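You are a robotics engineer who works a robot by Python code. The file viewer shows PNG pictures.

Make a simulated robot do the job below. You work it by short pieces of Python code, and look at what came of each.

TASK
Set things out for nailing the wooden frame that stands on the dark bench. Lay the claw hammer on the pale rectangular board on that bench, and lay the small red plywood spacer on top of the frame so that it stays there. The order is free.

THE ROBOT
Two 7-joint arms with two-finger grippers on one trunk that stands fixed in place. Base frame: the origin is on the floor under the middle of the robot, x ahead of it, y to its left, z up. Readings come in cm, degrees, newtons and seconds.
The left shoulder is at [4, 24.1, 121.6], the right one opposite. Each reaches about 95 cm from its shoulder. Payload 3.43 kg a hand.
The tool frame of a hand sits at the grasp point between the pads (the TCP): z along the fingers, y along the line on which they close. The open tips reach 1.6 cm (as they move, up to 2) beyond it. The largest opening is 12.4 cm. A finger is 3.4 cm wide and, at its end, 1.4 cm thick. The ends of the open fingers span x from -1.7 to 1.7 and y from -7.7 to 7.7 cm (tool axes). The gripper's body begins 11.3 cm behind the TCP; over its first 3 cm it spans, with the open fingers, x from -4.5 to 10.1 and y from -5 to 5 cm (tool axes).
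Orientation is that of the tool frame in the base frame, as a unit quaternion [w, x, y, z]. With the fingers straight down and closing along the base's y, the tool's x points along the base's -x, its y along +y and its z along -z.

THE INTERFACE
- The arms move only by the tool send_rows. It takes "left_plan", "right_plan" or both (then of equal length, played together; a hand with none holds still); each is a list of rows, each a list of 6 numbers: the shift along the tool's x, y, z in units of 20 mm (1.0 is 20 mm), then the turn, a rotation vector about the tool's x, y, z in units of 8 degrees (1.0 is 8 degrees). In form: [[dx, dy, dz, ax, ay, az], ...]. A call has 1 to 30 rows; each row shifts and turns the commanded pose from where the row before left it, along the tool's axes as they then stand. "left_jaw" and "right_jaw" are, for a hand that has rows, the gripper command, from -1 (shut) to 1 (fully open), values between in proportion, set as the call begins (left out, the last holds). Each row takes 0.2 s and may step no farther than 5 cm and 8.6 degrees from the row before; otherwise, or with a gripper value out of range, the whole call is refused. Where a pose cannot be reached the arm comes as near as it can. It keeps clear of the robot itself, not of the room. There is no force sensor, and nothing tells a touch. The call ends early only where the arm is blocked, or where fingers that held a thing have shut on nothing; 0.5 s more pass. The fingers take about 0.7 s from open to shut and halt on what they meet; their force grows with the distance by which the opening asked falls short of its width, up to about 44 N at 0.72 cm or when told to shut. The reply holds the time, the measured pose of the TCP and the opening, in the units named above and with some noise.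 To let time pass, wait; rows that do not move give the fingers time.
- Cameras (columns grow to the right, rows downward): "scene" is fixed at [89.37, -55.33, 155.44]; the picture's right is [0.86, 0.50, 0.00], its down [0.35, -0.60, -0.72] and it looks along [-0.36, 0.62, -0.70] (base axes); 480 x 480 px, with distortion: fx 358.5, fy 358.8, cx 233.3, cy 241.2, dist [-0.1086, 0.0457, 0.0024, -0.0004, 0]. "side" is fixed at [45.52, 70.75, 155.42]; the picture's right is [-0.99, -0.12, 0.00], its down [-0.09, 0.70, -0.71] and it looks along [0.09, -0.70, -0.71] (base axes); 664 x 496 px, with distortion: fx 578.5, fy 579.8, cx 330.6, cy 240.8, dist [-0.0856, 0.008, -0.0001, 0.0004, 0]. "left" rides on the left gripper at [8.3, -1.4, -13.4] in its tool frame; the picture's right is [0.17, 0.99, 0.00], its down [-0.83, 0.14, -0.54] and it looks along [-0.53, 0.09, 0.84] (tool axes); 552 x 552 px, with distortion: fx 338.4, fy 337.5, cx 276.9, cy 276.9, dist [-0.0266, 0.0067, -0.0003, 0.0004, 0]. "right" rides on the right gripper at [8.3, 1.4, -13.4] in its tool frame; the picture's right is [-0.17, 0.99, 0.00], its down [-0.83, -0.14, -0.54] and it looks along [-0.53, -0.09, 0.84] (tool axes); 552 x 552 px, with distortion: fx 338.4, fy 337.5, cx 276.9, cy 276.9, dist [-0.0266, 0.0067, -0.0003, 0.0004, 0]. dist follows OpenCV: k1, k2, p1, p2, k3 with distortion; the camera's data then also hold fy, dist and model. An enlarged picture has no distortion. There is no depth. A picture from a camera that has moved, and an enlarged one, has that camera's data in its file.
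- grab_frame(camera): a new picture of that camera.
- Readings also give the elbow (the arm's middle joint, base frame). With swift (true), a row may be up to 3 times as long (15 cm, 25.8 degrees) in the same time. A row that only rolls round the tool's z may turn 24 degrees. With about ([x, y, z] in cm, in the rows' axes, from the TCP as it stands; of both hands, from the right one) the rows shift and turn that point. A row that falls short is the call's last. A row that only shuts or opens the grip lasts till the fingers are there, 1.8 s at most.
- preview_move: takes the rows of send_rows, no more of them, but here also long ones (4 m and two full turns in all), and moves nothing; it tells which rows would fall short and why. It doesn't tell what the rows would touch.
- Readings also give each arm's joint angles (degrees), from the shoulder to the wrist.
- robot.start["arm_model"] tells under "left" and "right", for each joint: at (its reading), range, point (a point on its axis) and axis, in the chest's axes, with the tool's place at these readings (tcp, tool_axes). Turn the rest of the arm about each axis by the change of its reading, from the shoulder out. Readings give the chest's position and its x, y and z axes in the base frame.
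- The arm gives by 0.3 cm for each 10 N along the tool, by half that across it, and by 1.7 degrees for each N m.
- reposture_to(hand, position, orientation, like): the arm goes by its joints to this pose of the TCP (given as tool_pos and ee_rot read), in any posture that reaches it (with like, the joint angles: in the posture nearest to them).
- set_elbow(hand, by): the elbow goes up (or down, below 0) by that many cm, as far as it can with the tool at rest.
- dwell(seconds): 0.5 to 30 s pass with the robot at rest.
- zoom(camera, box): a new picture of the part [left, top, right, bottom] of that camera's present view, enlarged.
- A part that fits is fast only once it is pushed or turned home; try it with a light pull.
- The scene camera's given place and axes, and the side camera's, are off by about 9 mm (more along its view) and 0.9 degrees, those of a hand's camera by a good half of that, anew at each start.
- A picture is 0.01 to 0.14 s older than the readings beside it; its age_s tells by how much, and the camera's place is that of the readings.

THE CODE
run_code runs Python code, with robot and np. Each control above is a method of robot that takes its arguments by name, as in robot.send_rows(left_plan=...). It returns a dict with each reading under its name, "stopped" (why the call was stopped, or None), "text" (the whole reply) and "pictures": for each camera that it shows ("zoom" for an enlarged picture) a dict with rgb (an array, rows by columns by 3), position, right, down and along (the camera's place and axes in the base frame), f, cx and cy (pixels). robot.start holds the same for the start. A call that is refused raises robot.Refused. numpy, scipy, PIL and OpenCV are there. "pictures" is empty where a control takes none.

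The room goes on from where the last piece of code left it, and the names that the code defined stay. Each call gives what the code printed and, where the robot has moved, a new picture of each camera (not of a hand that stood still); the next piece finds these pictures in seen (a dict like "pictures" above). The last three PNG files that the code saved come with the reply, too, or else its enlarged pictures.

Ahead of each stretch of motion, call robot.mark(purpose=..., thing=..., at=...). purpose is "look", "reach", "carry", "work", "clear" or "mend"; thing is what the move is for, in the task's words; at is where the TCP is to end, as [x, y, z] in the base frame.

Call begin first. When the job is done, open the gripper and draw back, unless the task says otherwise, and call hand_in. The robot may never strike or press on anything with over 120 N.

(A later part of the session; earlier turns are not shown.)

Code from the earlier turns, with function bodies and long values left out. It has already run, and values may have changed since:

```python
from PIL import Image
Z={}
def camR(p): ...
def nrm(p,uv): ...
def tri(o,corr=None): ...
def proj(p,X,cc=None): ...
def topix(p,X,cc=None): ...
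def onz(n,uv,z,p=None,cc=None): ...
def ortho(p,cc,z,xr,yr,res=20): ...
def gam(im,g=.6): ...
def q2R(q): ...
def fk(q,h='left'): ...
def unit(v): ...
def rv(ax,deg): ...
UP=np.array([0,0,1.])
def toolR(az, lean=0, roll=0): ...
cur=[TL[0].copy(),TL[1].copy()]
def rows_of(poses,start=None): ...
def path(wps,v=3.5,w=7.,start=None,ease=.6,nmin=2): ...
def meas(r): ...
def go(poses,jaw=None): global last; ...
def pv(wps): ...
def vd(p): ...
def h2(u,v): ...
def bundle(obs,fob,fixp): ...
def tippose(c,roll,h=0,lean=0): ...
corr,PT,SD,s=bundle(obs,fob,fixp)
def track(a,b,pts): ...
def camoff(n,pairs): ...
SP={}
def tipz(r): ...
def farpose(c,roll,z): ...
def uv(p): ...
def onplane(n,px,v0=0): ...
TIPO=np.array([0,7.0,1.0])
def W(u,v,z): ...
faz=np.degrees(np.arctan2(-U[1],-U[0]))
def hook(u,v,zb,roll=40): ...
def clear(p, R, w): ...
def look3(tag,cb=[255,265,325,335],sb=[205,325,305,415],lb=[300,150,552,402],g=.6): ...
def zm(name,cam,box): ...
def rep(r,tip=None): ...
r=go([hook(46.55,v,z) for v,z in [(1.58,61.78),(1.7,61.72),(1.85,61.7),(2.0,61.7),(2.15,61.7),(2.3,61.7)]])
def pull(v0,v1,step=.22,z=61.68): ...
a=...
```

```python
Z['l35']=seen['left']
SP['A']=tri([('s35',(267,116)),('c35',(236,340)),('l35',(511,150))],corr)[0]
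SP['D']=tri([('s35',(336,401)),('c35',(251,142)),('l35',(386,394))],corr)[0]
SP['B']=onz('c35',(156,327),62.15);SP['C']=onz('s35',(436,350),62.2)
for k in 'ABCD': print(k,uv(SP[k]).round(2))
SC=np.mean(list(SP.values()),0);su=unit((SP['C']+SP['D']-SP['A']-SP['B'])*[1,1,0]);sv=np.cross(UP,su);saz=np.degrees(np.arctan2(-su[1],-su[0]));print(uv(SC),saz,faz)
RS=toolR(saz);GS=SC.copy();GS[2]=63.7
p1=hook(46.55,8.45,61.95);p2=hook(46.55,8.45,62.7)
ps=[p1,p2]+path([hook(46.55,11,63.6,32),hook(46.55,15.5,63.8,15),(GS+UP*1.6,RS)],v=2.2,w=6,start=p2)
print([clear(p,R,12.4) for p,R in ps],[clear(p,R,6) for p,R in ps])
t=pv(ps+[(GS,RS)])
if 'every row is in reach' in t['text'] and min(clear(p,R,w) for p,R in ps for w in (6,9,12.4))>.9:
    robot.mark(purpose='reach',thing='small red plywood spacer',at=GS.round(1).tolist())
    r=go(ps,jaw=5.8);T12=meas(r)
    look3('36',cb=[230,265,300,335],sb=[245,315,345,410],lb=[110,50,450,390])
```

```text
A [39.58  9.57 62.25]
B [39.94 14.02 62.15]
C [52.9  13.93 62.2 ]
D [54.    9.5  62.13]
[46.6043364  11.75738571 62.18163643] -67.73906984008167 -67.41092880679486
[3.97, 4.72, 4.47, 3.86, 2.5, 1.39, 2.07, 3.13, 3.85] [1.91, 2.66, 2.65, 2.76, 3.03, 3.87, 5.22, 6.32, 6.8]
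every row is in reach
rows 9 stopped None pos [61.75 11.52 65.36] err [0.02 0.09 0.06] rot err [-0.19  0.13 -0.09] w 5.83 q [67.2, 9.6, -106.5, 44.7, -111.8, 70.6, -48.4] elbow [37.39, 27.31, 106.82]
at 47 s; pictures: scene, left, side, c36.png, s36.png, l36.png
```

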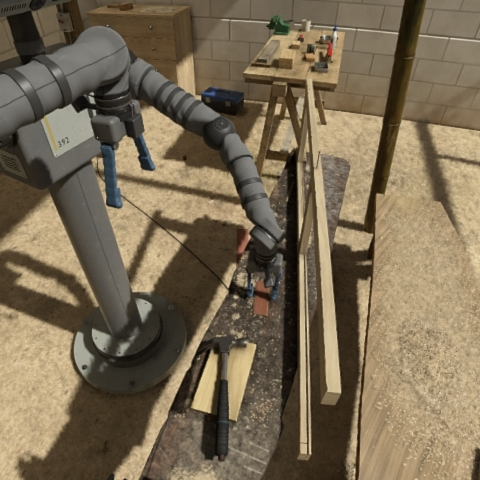

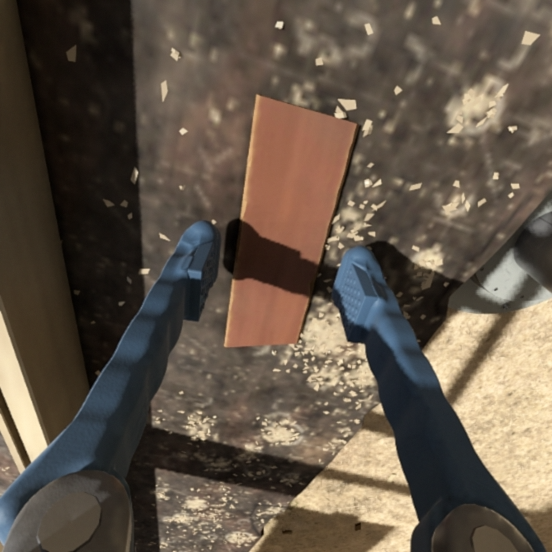

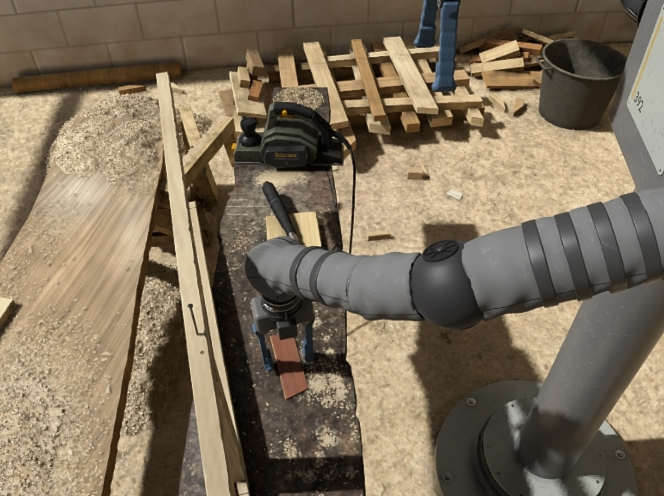

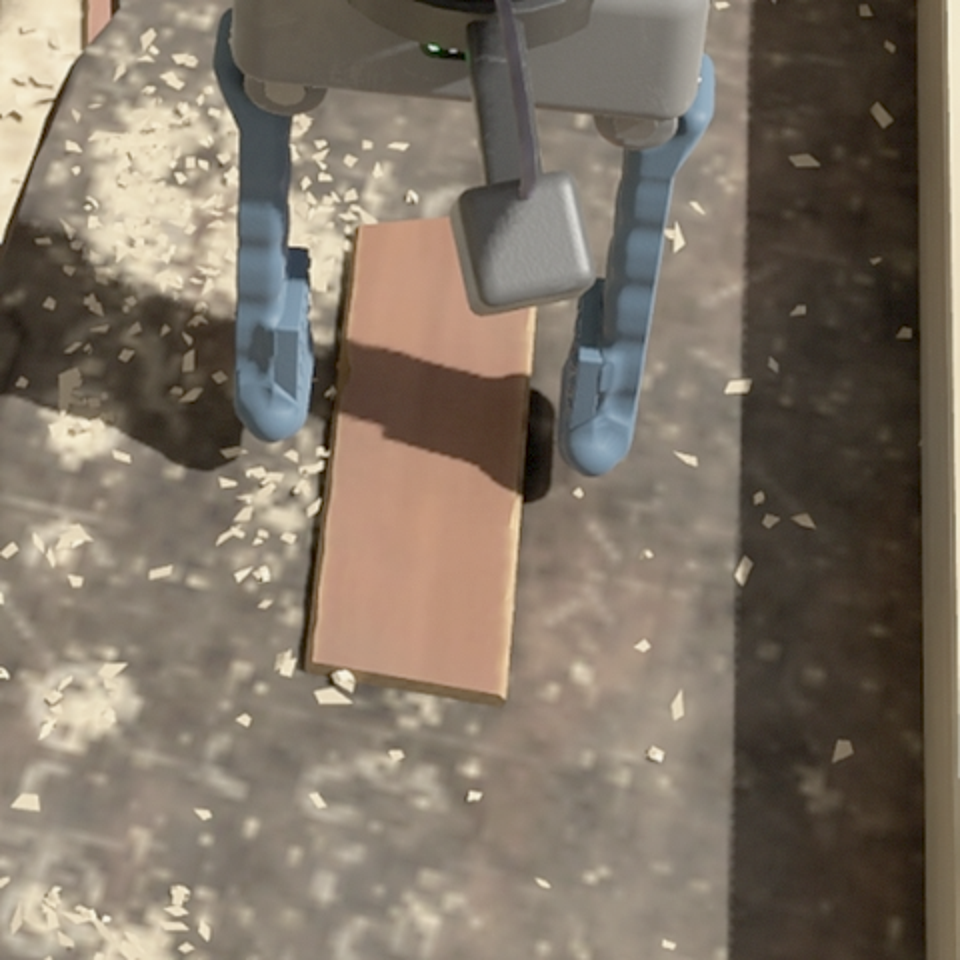

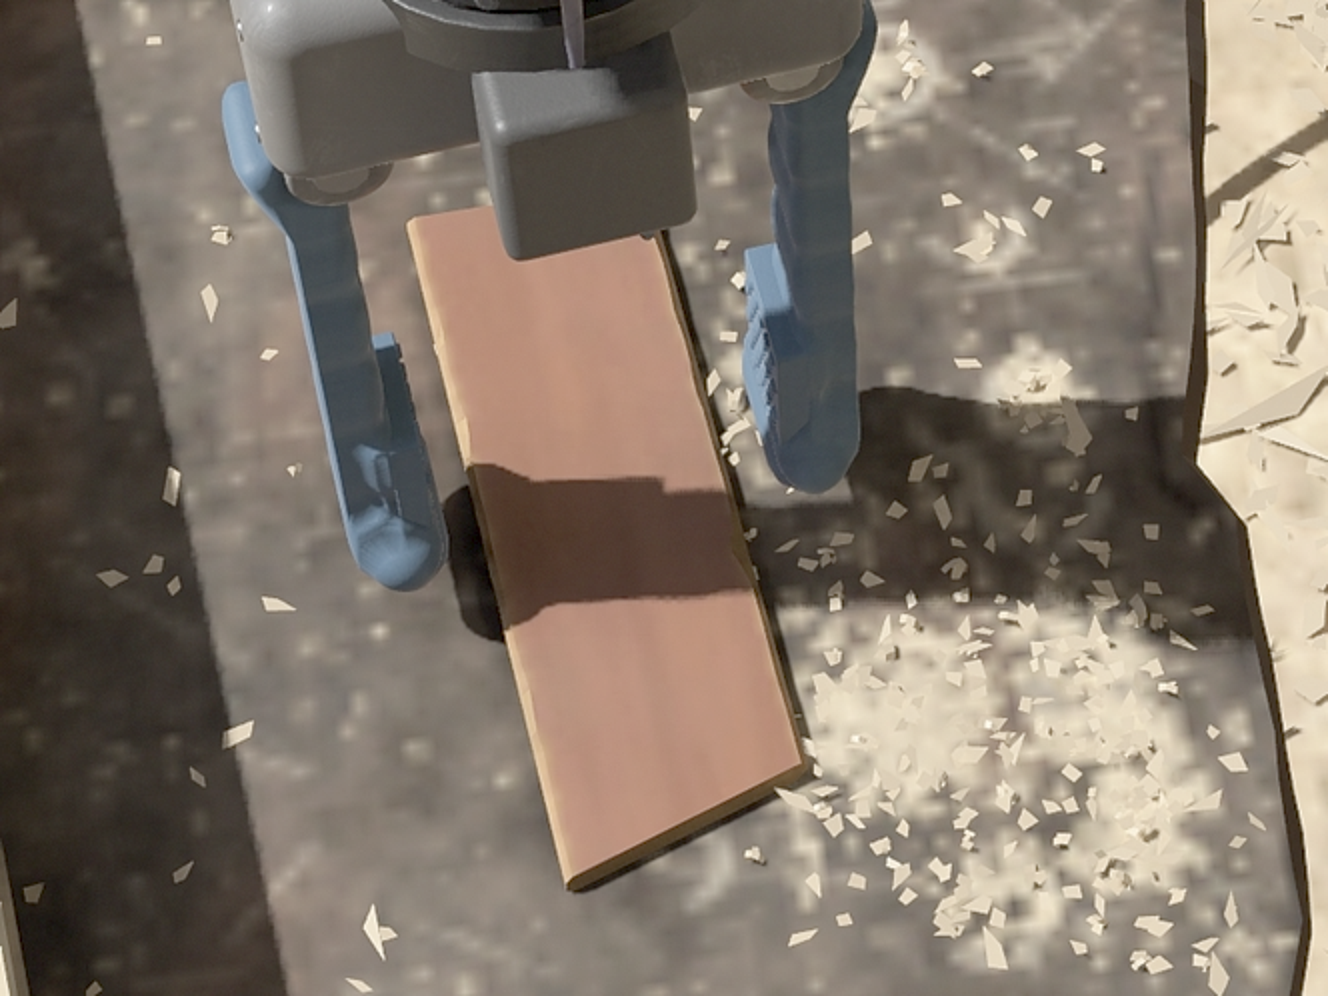

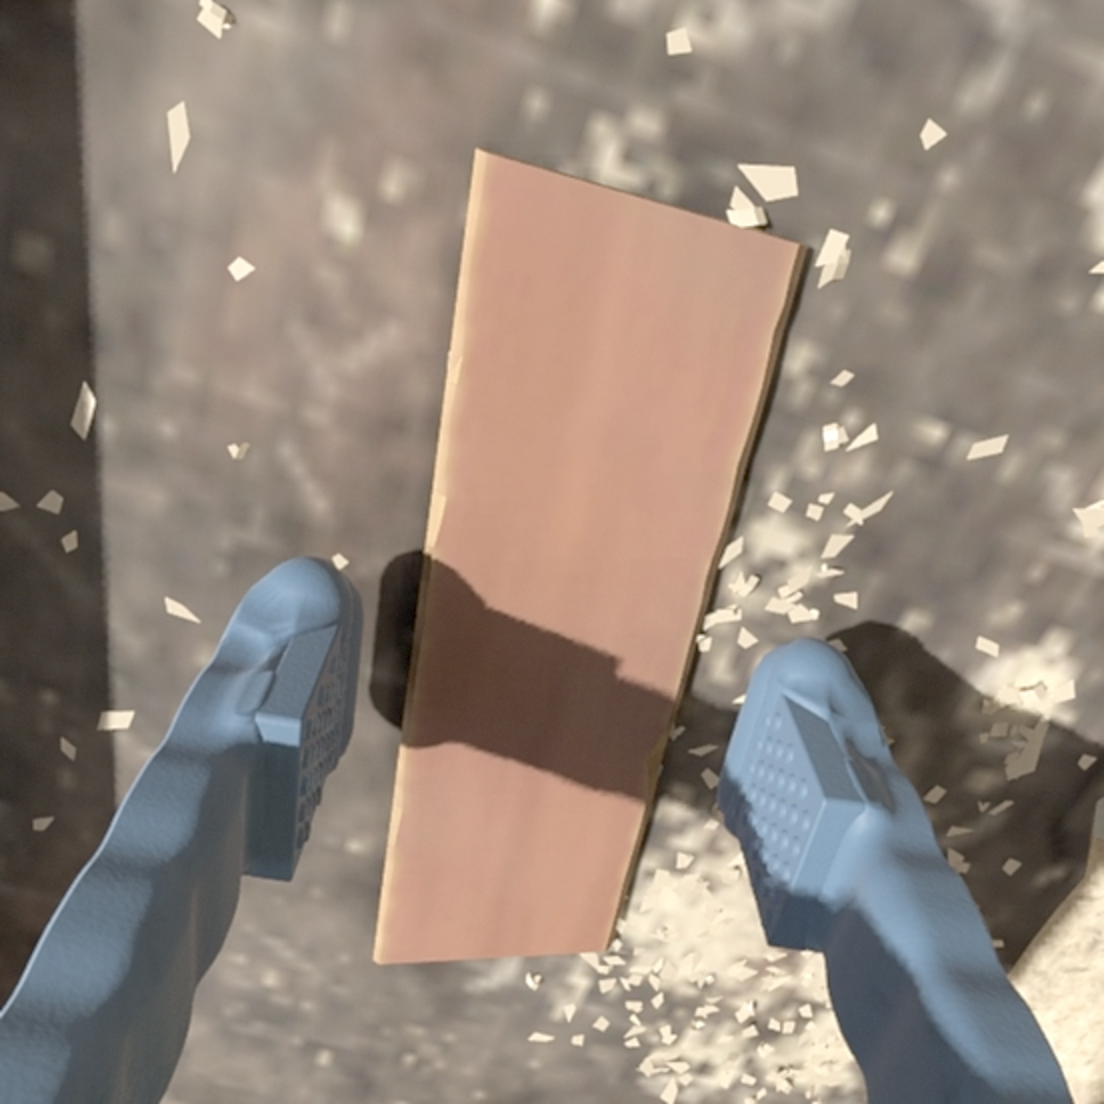

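```python
sp=[]
for o in ([('c36',h2(272,409)),('l36',h2(803,684))],[('c36',h2(595,445)),('l36',h2(300,601))]):
    X,e=tri(o,corr);sp.append(T12[1].T@(X-T12[0]));print(sp[-1].round(2),e)
cs={k:onz('l36',h2(*px),62.15) for k,px in dict(A=(476,149),B=(799,245),C=(606,949),D=(374,963)).items()}
for k in cs: print(k,(T12[1].T@(cs[k]-T12[0])).round(2))
zt=np.mean(sp,0)[2];TIPM=np.array([0,0,zt])
GS=cur[0].copy();GS[2]=61.68+.72+zt;print(GS)
robot.mark(purpose='reach',thing='small red plywood spacer',at=GS.round(1).tolist())
r=go([(GS+UP*h,RS) for h in (.85,.45,.2,.03,-.08)]);rep(r,TIPM)
look3('37',cb=[240,278,285,323],sb=[255,345,325,398],lb=[170,170,400,370])
```

```text
[1.12 3.82 1.33] [0.06, 0.06]
[ 0.71 -3.81  2.02] [0.02, 0.02]
A [ 7.08 -2.11  3.22]
B [6.72 2.42 3.23]
C [-6.41  2.53  3.2 ]
D [-7.62 -2.01  3.19]
[61.7314258  11.43280986 64.07739509]
rows 5 stopped None pos [61.78 11.58 64.07] err [0.05 0.15 0.07] rot err [-0.16 -0.03 -0.09] w 5.83 q [65.7, 8.0, -106.1, 40.9, -111.3, 69.7, -50.2] elbow [37.07, 26.27, 105.6]
   tip [46.72 11.66 61.67] fk [46.64 11.71 61.67] cmd [46.6  11.76 61.6 ] chest [1.0, 0.0, 0.0] t 48.1
at 48 s; pictures: scene, left, side, c37.png, s37.png, l37.png
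```

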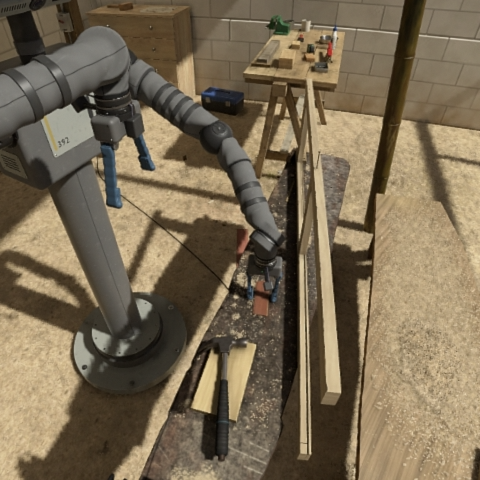

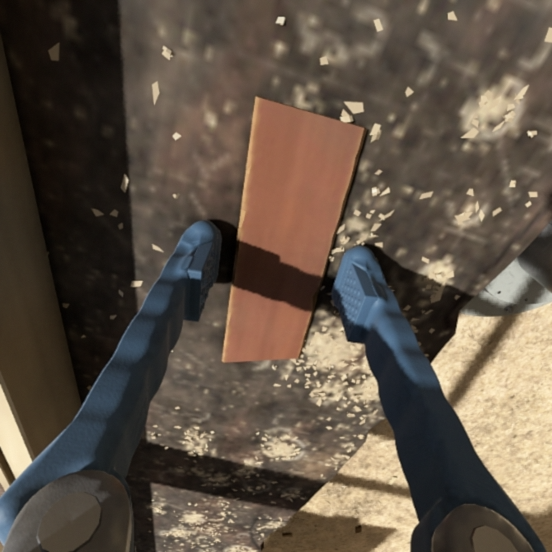

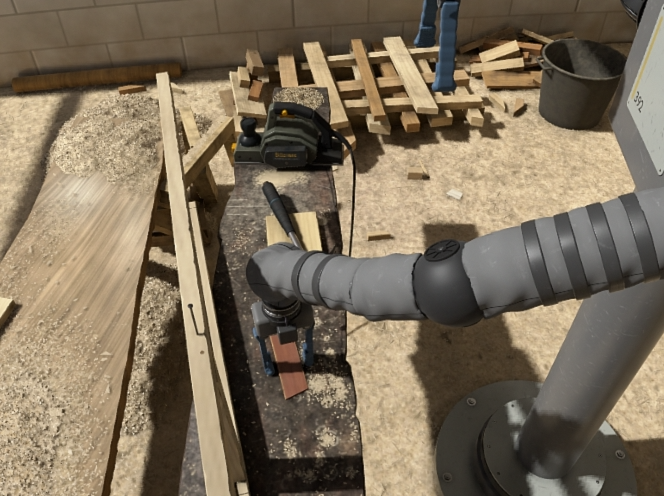

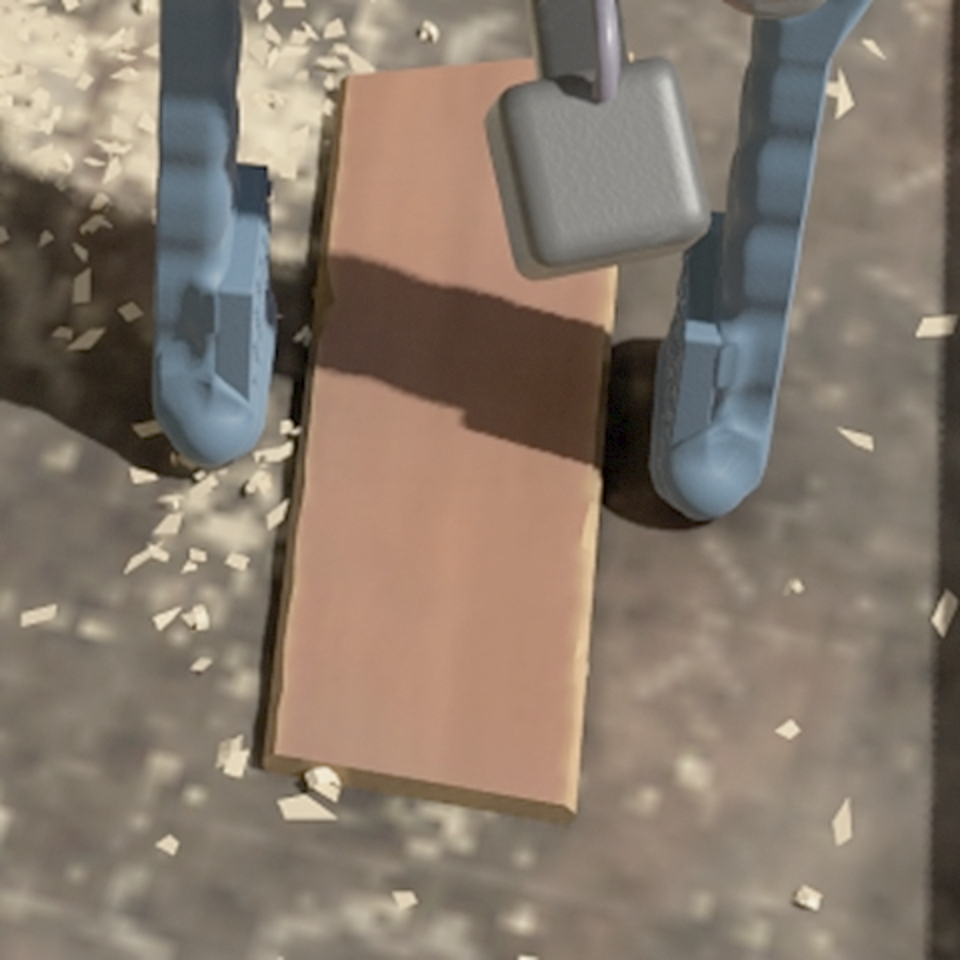

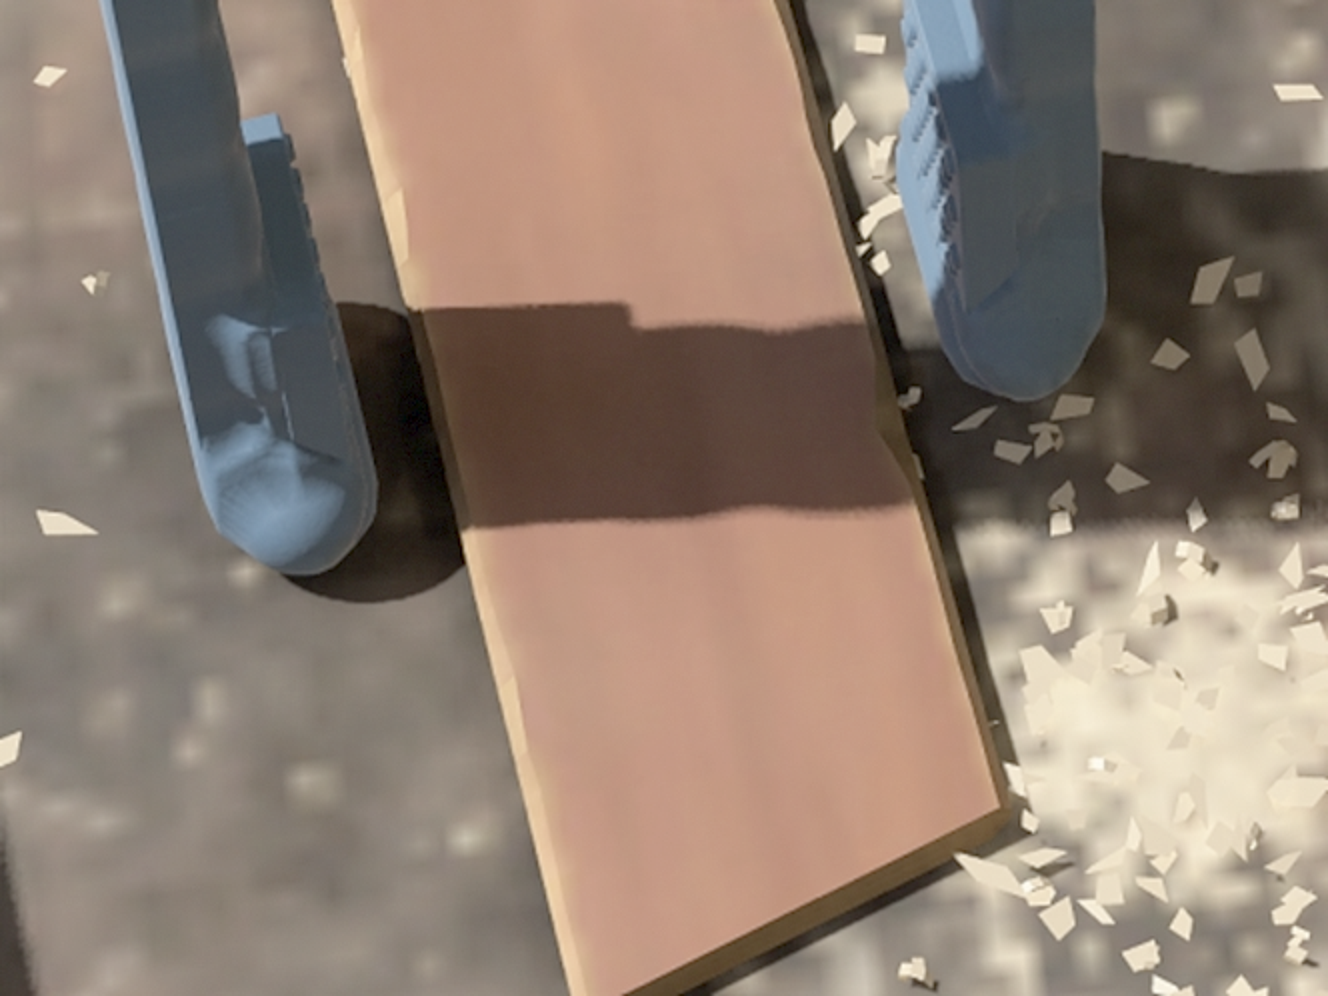

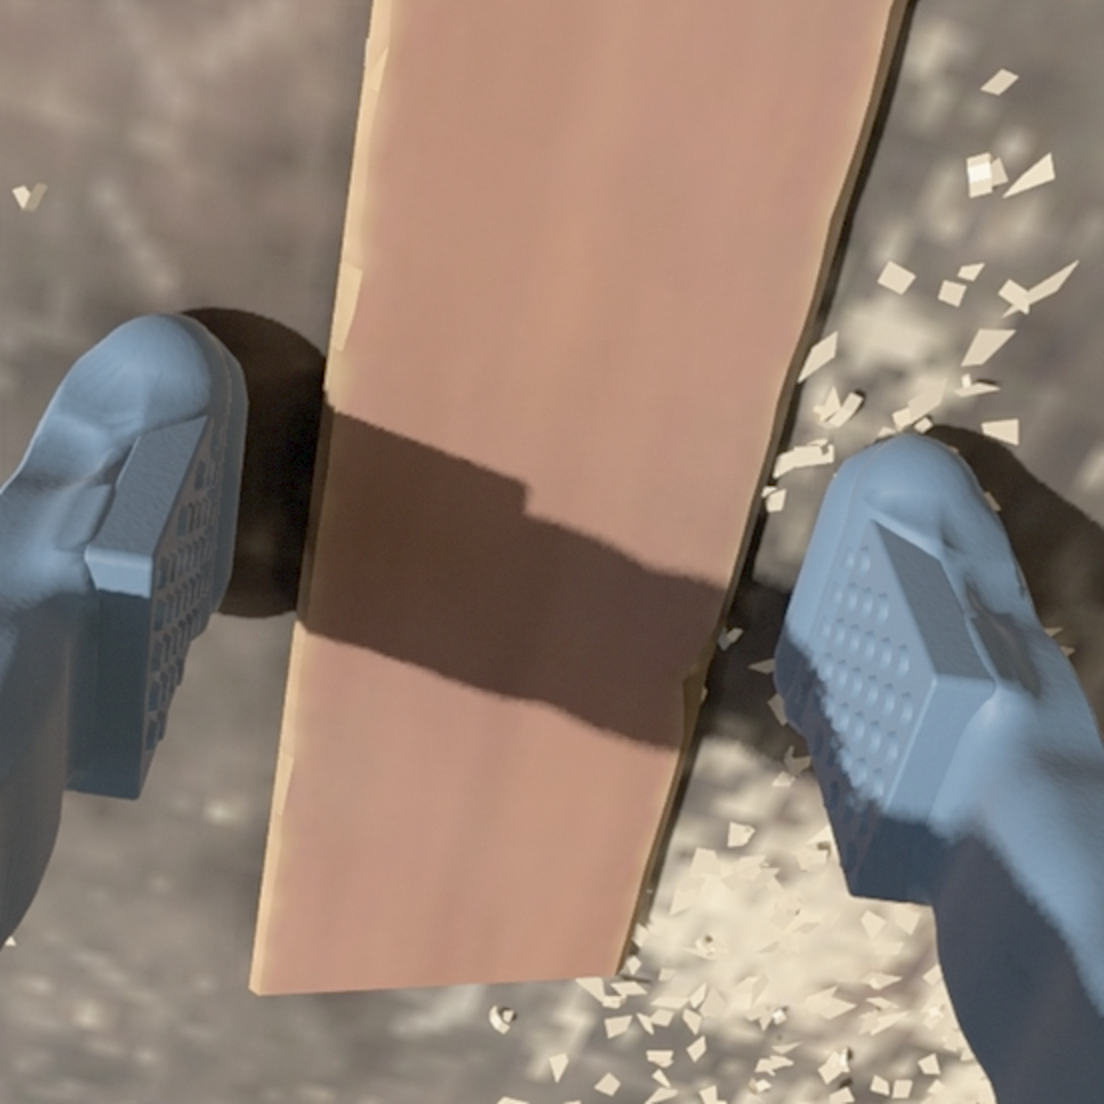

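```python
GS=cur[0]+sv*.15;GS[2]=63.72
r=go([(GS+UP*.13,RS),(GS,RS)]);rep(r,TIPM)
zm('s38','side',[255,345,325,398])
Image.fromarray(gam(Z['s38']['rgb'],.6)).resize((1328,996),Image.BICUBIC).save('s38.png')
```

```text
rows 2 stopped None pos [61.71 11.43 64.11] err [0.12 0.05 0.39] rot err [-0.06 -0.1  -0.09] w 5.83 q [65.6, 8.0, -106.2, 41.0, -111.4, 69.5, -49.8] elbow [37.07, 26.27, 105.6]
   tip [46.61 11.78 61.71] fk [46.65 11.78 61.54] cmd [46.61 11.91 61.32] chest [1.0, 0.0001, 0.0001] t 48.6
at 49 s; pictures: scene, side, s38.png
```

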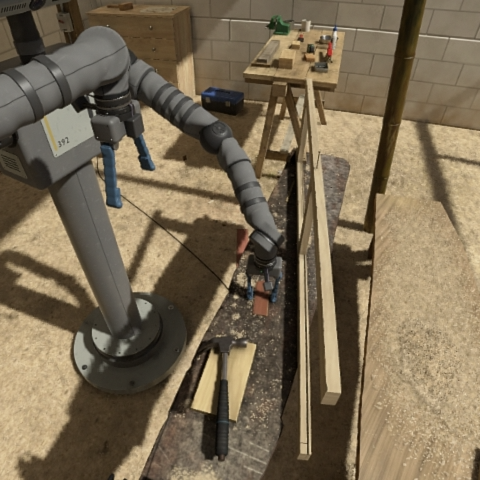

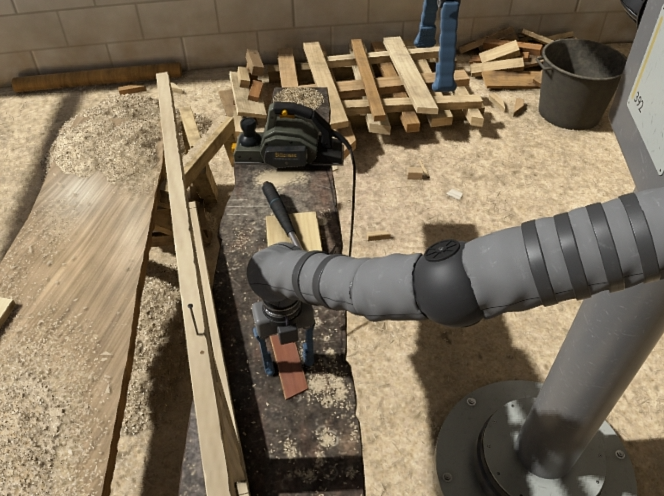

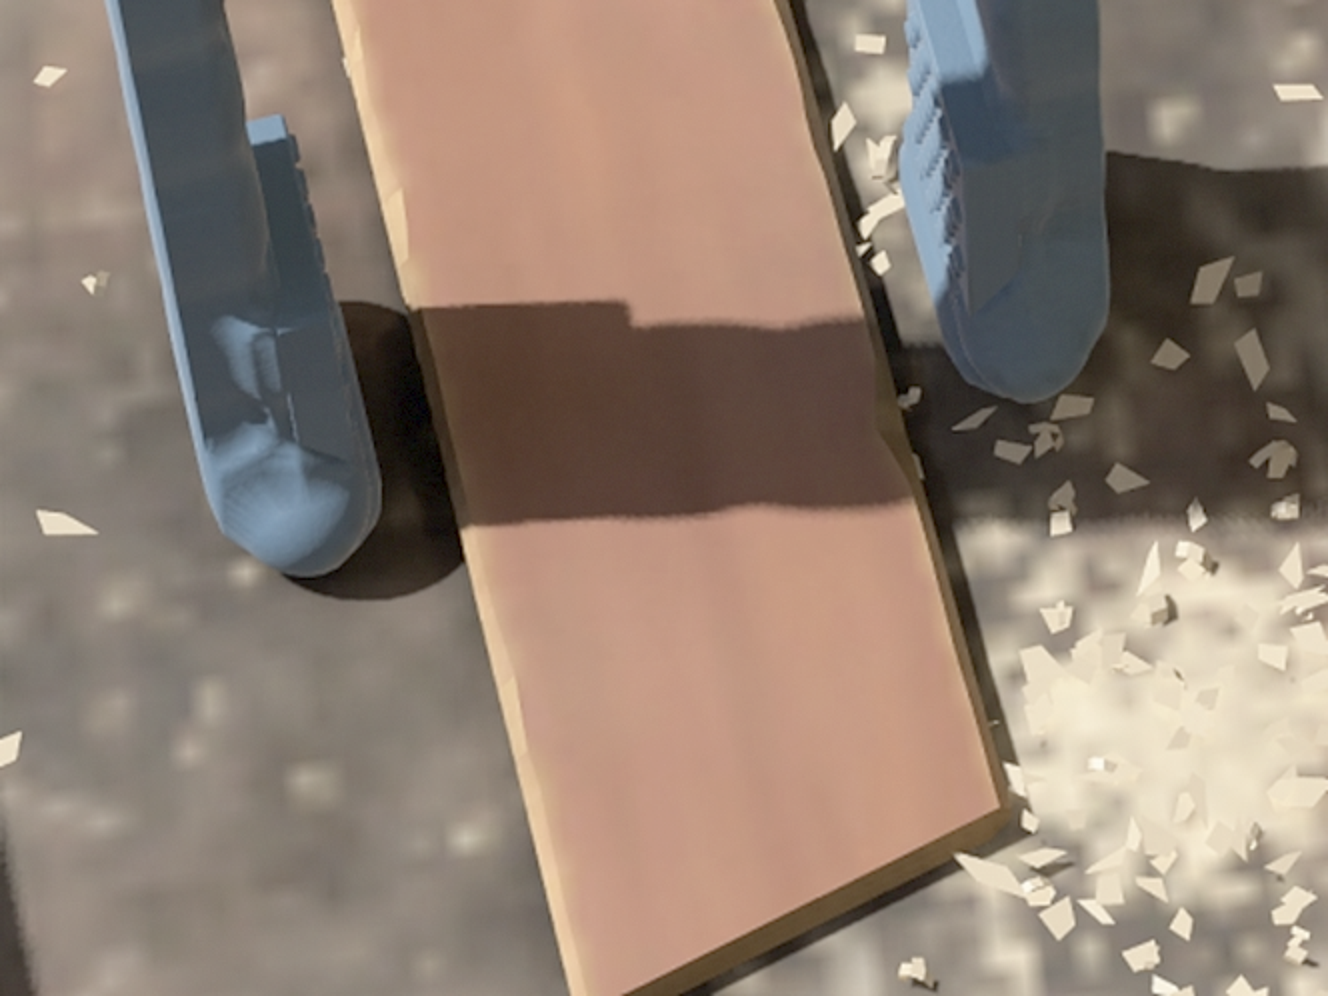

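```python
GS[2]=63.87
r=go([(GS.copy(),RS),(GS.copy(),RS),(GS.copy(),RS)],jaw=3.9);rep(r,TIPM);TS=meas(r)
zm('l39','left',[110,50,450,390])
DEST=W(53.5,-1.0,100.35+64.03-61.68)
if 4.0<r['left_gripper_width']<4.7:
    robot.mark(purpose='carry',thing='small red plywood spacer',at=DEST.round(1).tolist())
    r=go([(GS+UP*h,RS) for h in (.4,1.1,2.1,3.2,4)]);T13=meas(r)
    zm('l40','left',[110,50,450,390]);zm('c40','scene',[230,260,300,330])
```

```text
rows 3 stopped None pos [61.38 11.4  64.31] err [-0.21  0.02  0.44] rot err [-0.   -0.41 -0.09] w 3.86 q [66.2, 8.8, -106.5, 43.3, -112.1, 69.4, -48.1] elbow [37.44, 26.78, 105.72]
   tip [46.7  12.08 61.91] fk [46.54 11.92 61.95] cmd [46.61 11.91 61.47] chest [1.0, 0.0, 0.0005] t 49.7
at 50 s; pictures: scene, left, side, l39.png
```

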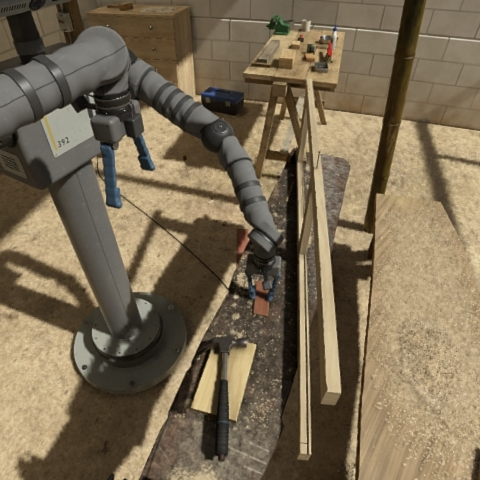

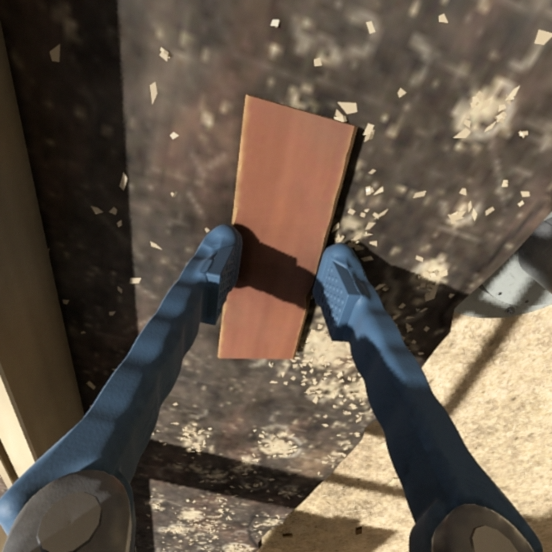

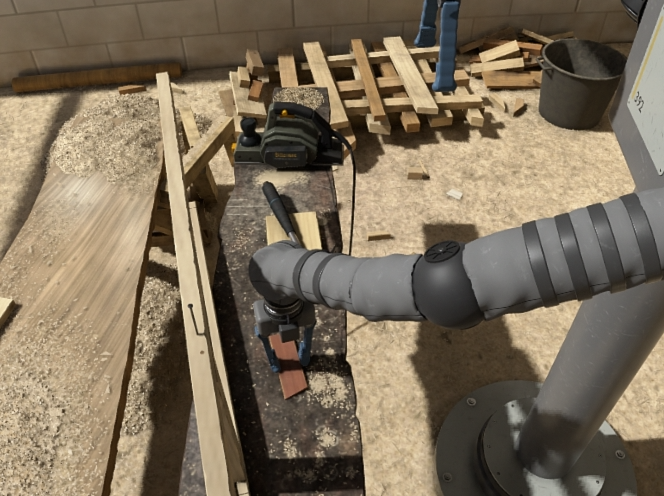

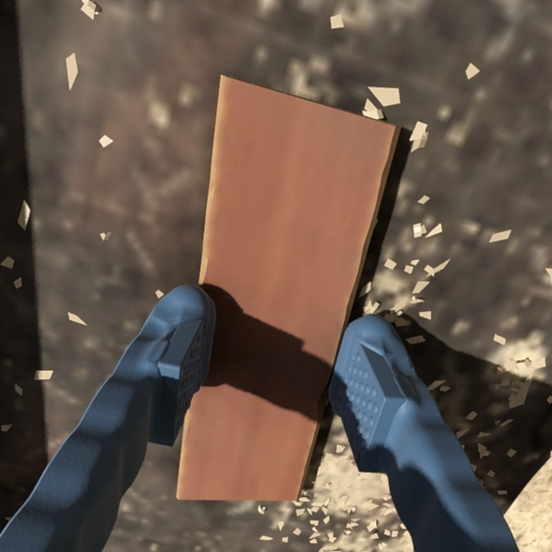

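```python
look3('41',cb=[240,278,285,323],sb=[255,350,325,403],lb=[170,170,400,370],g=.55)
```

```text
at 50 s; pictures: c41.png, s41.png, l41.png
```

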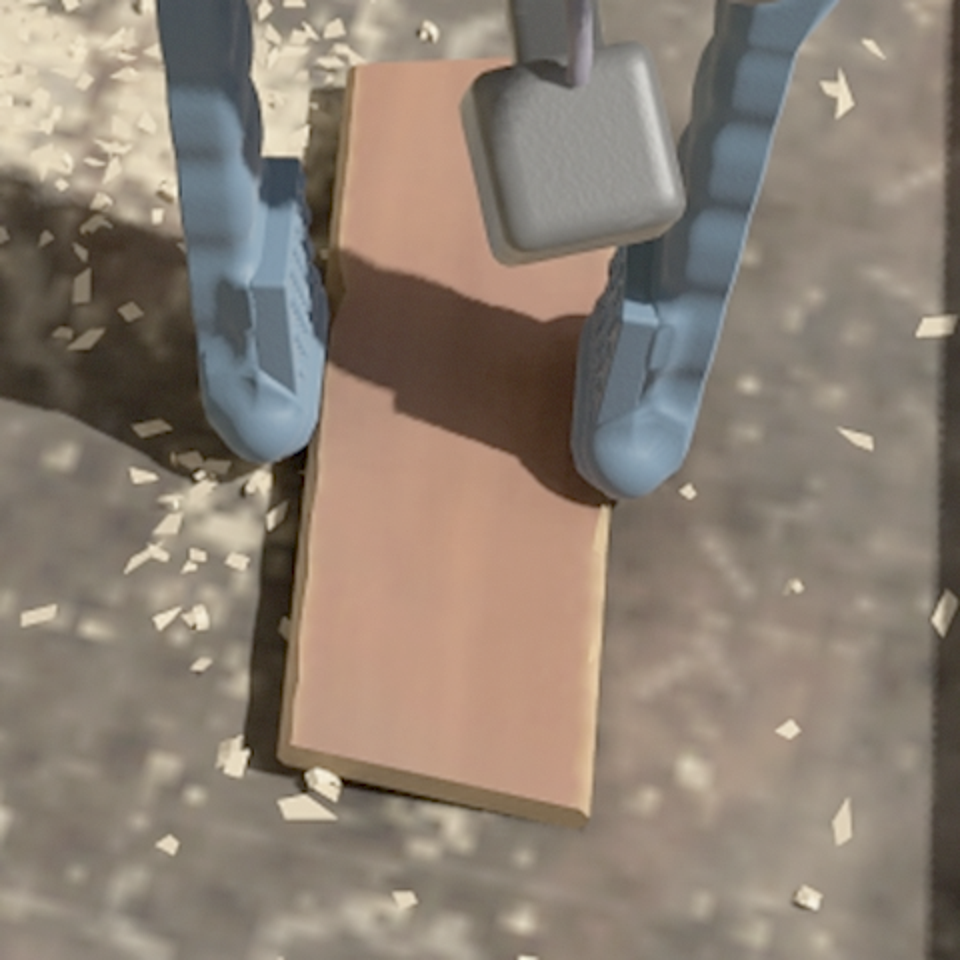

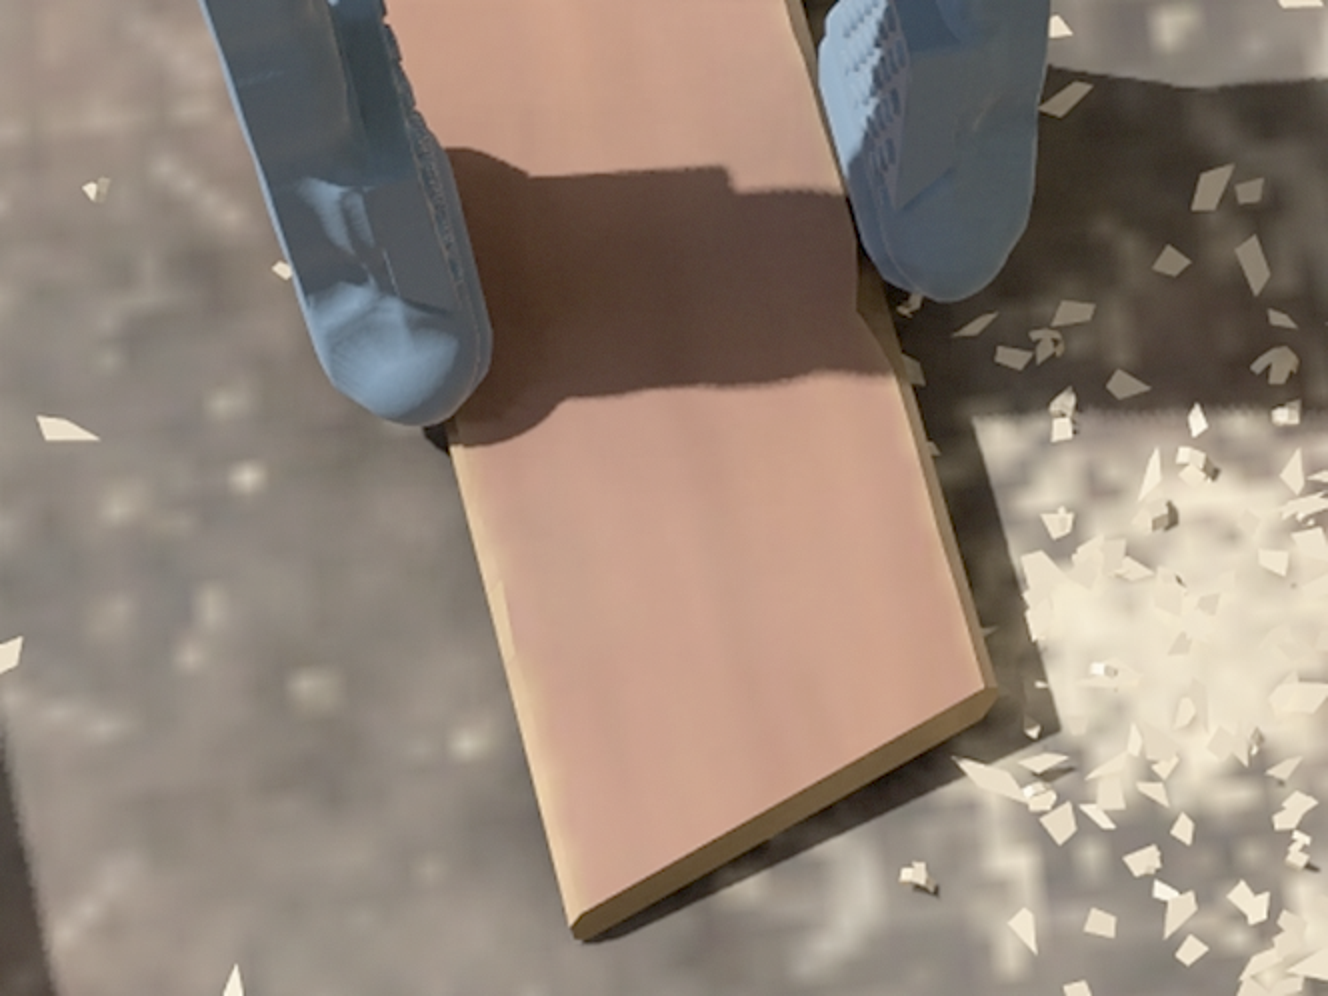

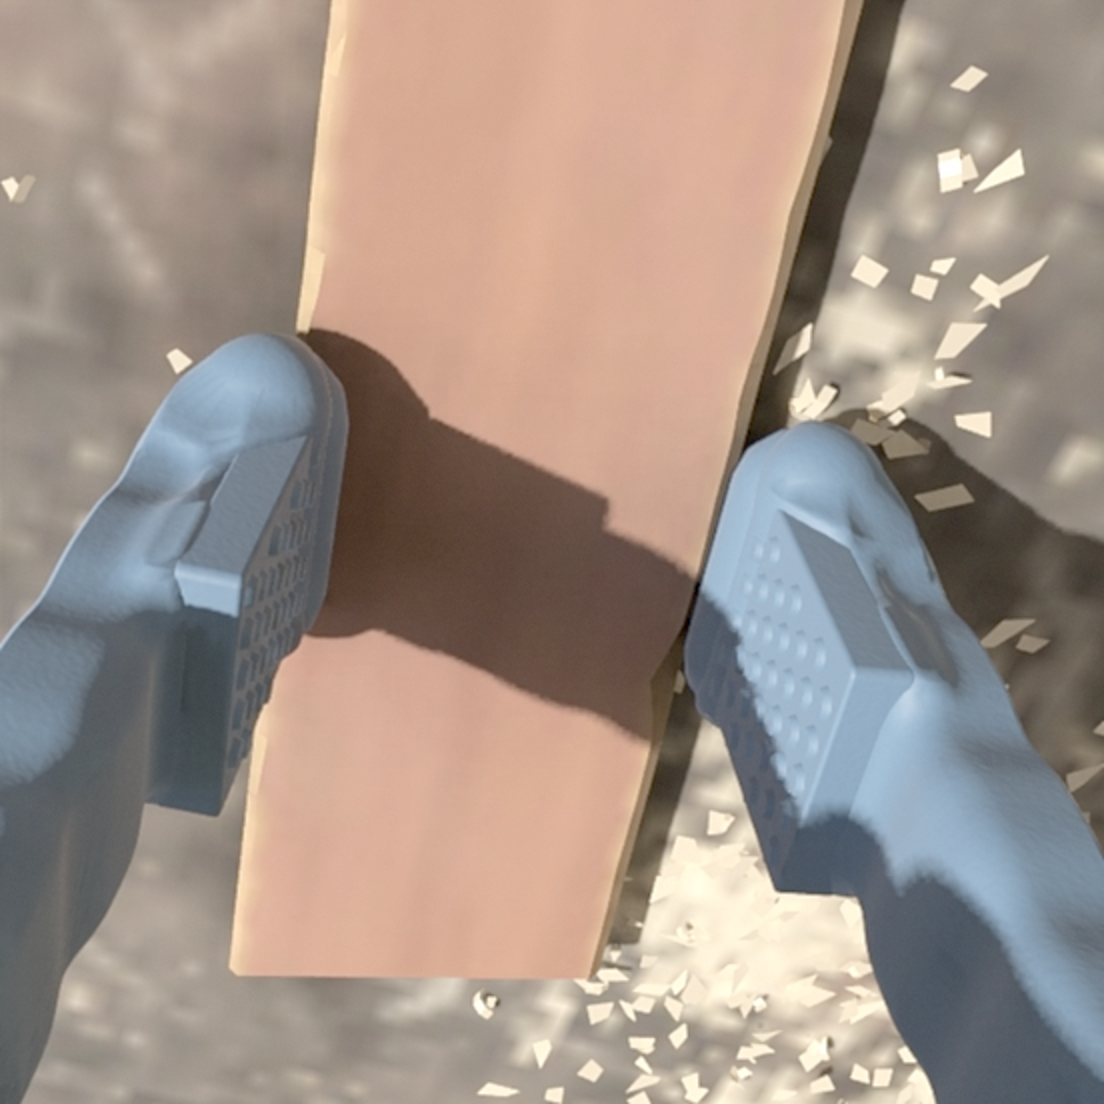

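```python
cs={k:onz('l41',h2(*px),z) for k,(px,z) in dict(C=((596,977),62.5),D=((231,972),62.1)).items()}
print({k:uv(v).round(2) for k,v in cs.items()},uv(onz('c41',h2(590,810),62.1)).round(2),uv(onz('c41',h2(285,745),62.5)).round(2))
GS=W(46.5,11.65,63.8)
robot.mark(purpose='mend',thing='small red plywood spacer',at=(GS+UP*.2).round(1).tolist())
r=go([(GS+UP*.45,RS)],jaw=4.8);rep(r,TIPM)
r=go([(GS+UP*.2,RS),(GS,RS)]);rep(r,TIPM)
r=go([(GS,RS)],jaw=4.43);rep(r,TIPM)
look3('42',cb=[240,278,285,323],sb=[255,350,325,403],lb=[170,170,400,370],g=.55)
```

```text
{'C': array([52.97, 14.07, 62.5 ]), 'D': array([54.11,  9.5 , 62.1 ])} [39.54  9.35 62.1 ] [39.84 13.86 62.5 ]
rows 1 stopped None pos [61.77 11.48 64.28] err [-0.1   0.1   0.03] rot err [-0.25  0.03 -0.09] w 4.85 q [65.9, 8.2, -106.1, 41.4, -111.3, 69.7, -49.9] elbow [37.09, 26.44, 105.73]
   tip [46.63 11.71 61.88] fk [46.55 11.71 61.85] cmd [46.5  11.65 61.85] chest [1.0, 0.0, 0.0] t 50.5
rows 2 stopped None pos [61.9  11.55 64.03] err [0.03 0.17 0.23] rot err [-0.13 -0.19  0.01] w 4.85 q [65.6, 7.8, -106.1, 40.3, -111.2, 69.4, -50.2] elbow [37.22, 25.96, 105.68]
   tip [46.64 11.55 61.63] fk [46.63 11.49 61.59] cmd [46.5  11.65 61.4 ] chest [1.0, 0.0, 0.0001] t 51.3
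rows 1 stopped None pos [61.96 11.6  63.98] err [0.09 0.22 0.18] rot err [ 0.29 -0.19  0.01] w 4.44 q [65.6, 7.7, -106.3, 40.3, -111.5, 69.5, -49.9] elbow [37.31, 25.93, 105.62]
   tip [46.68 11.47 61.58] fk [46.72 11.49 61.54] cmd [46.5  11.65 61.4 ] chest [1.0, 0.0, 0.0001] t 52.1
at 53 s; pictures: scene, left, side, c42.png, s42.png, l42.png
```

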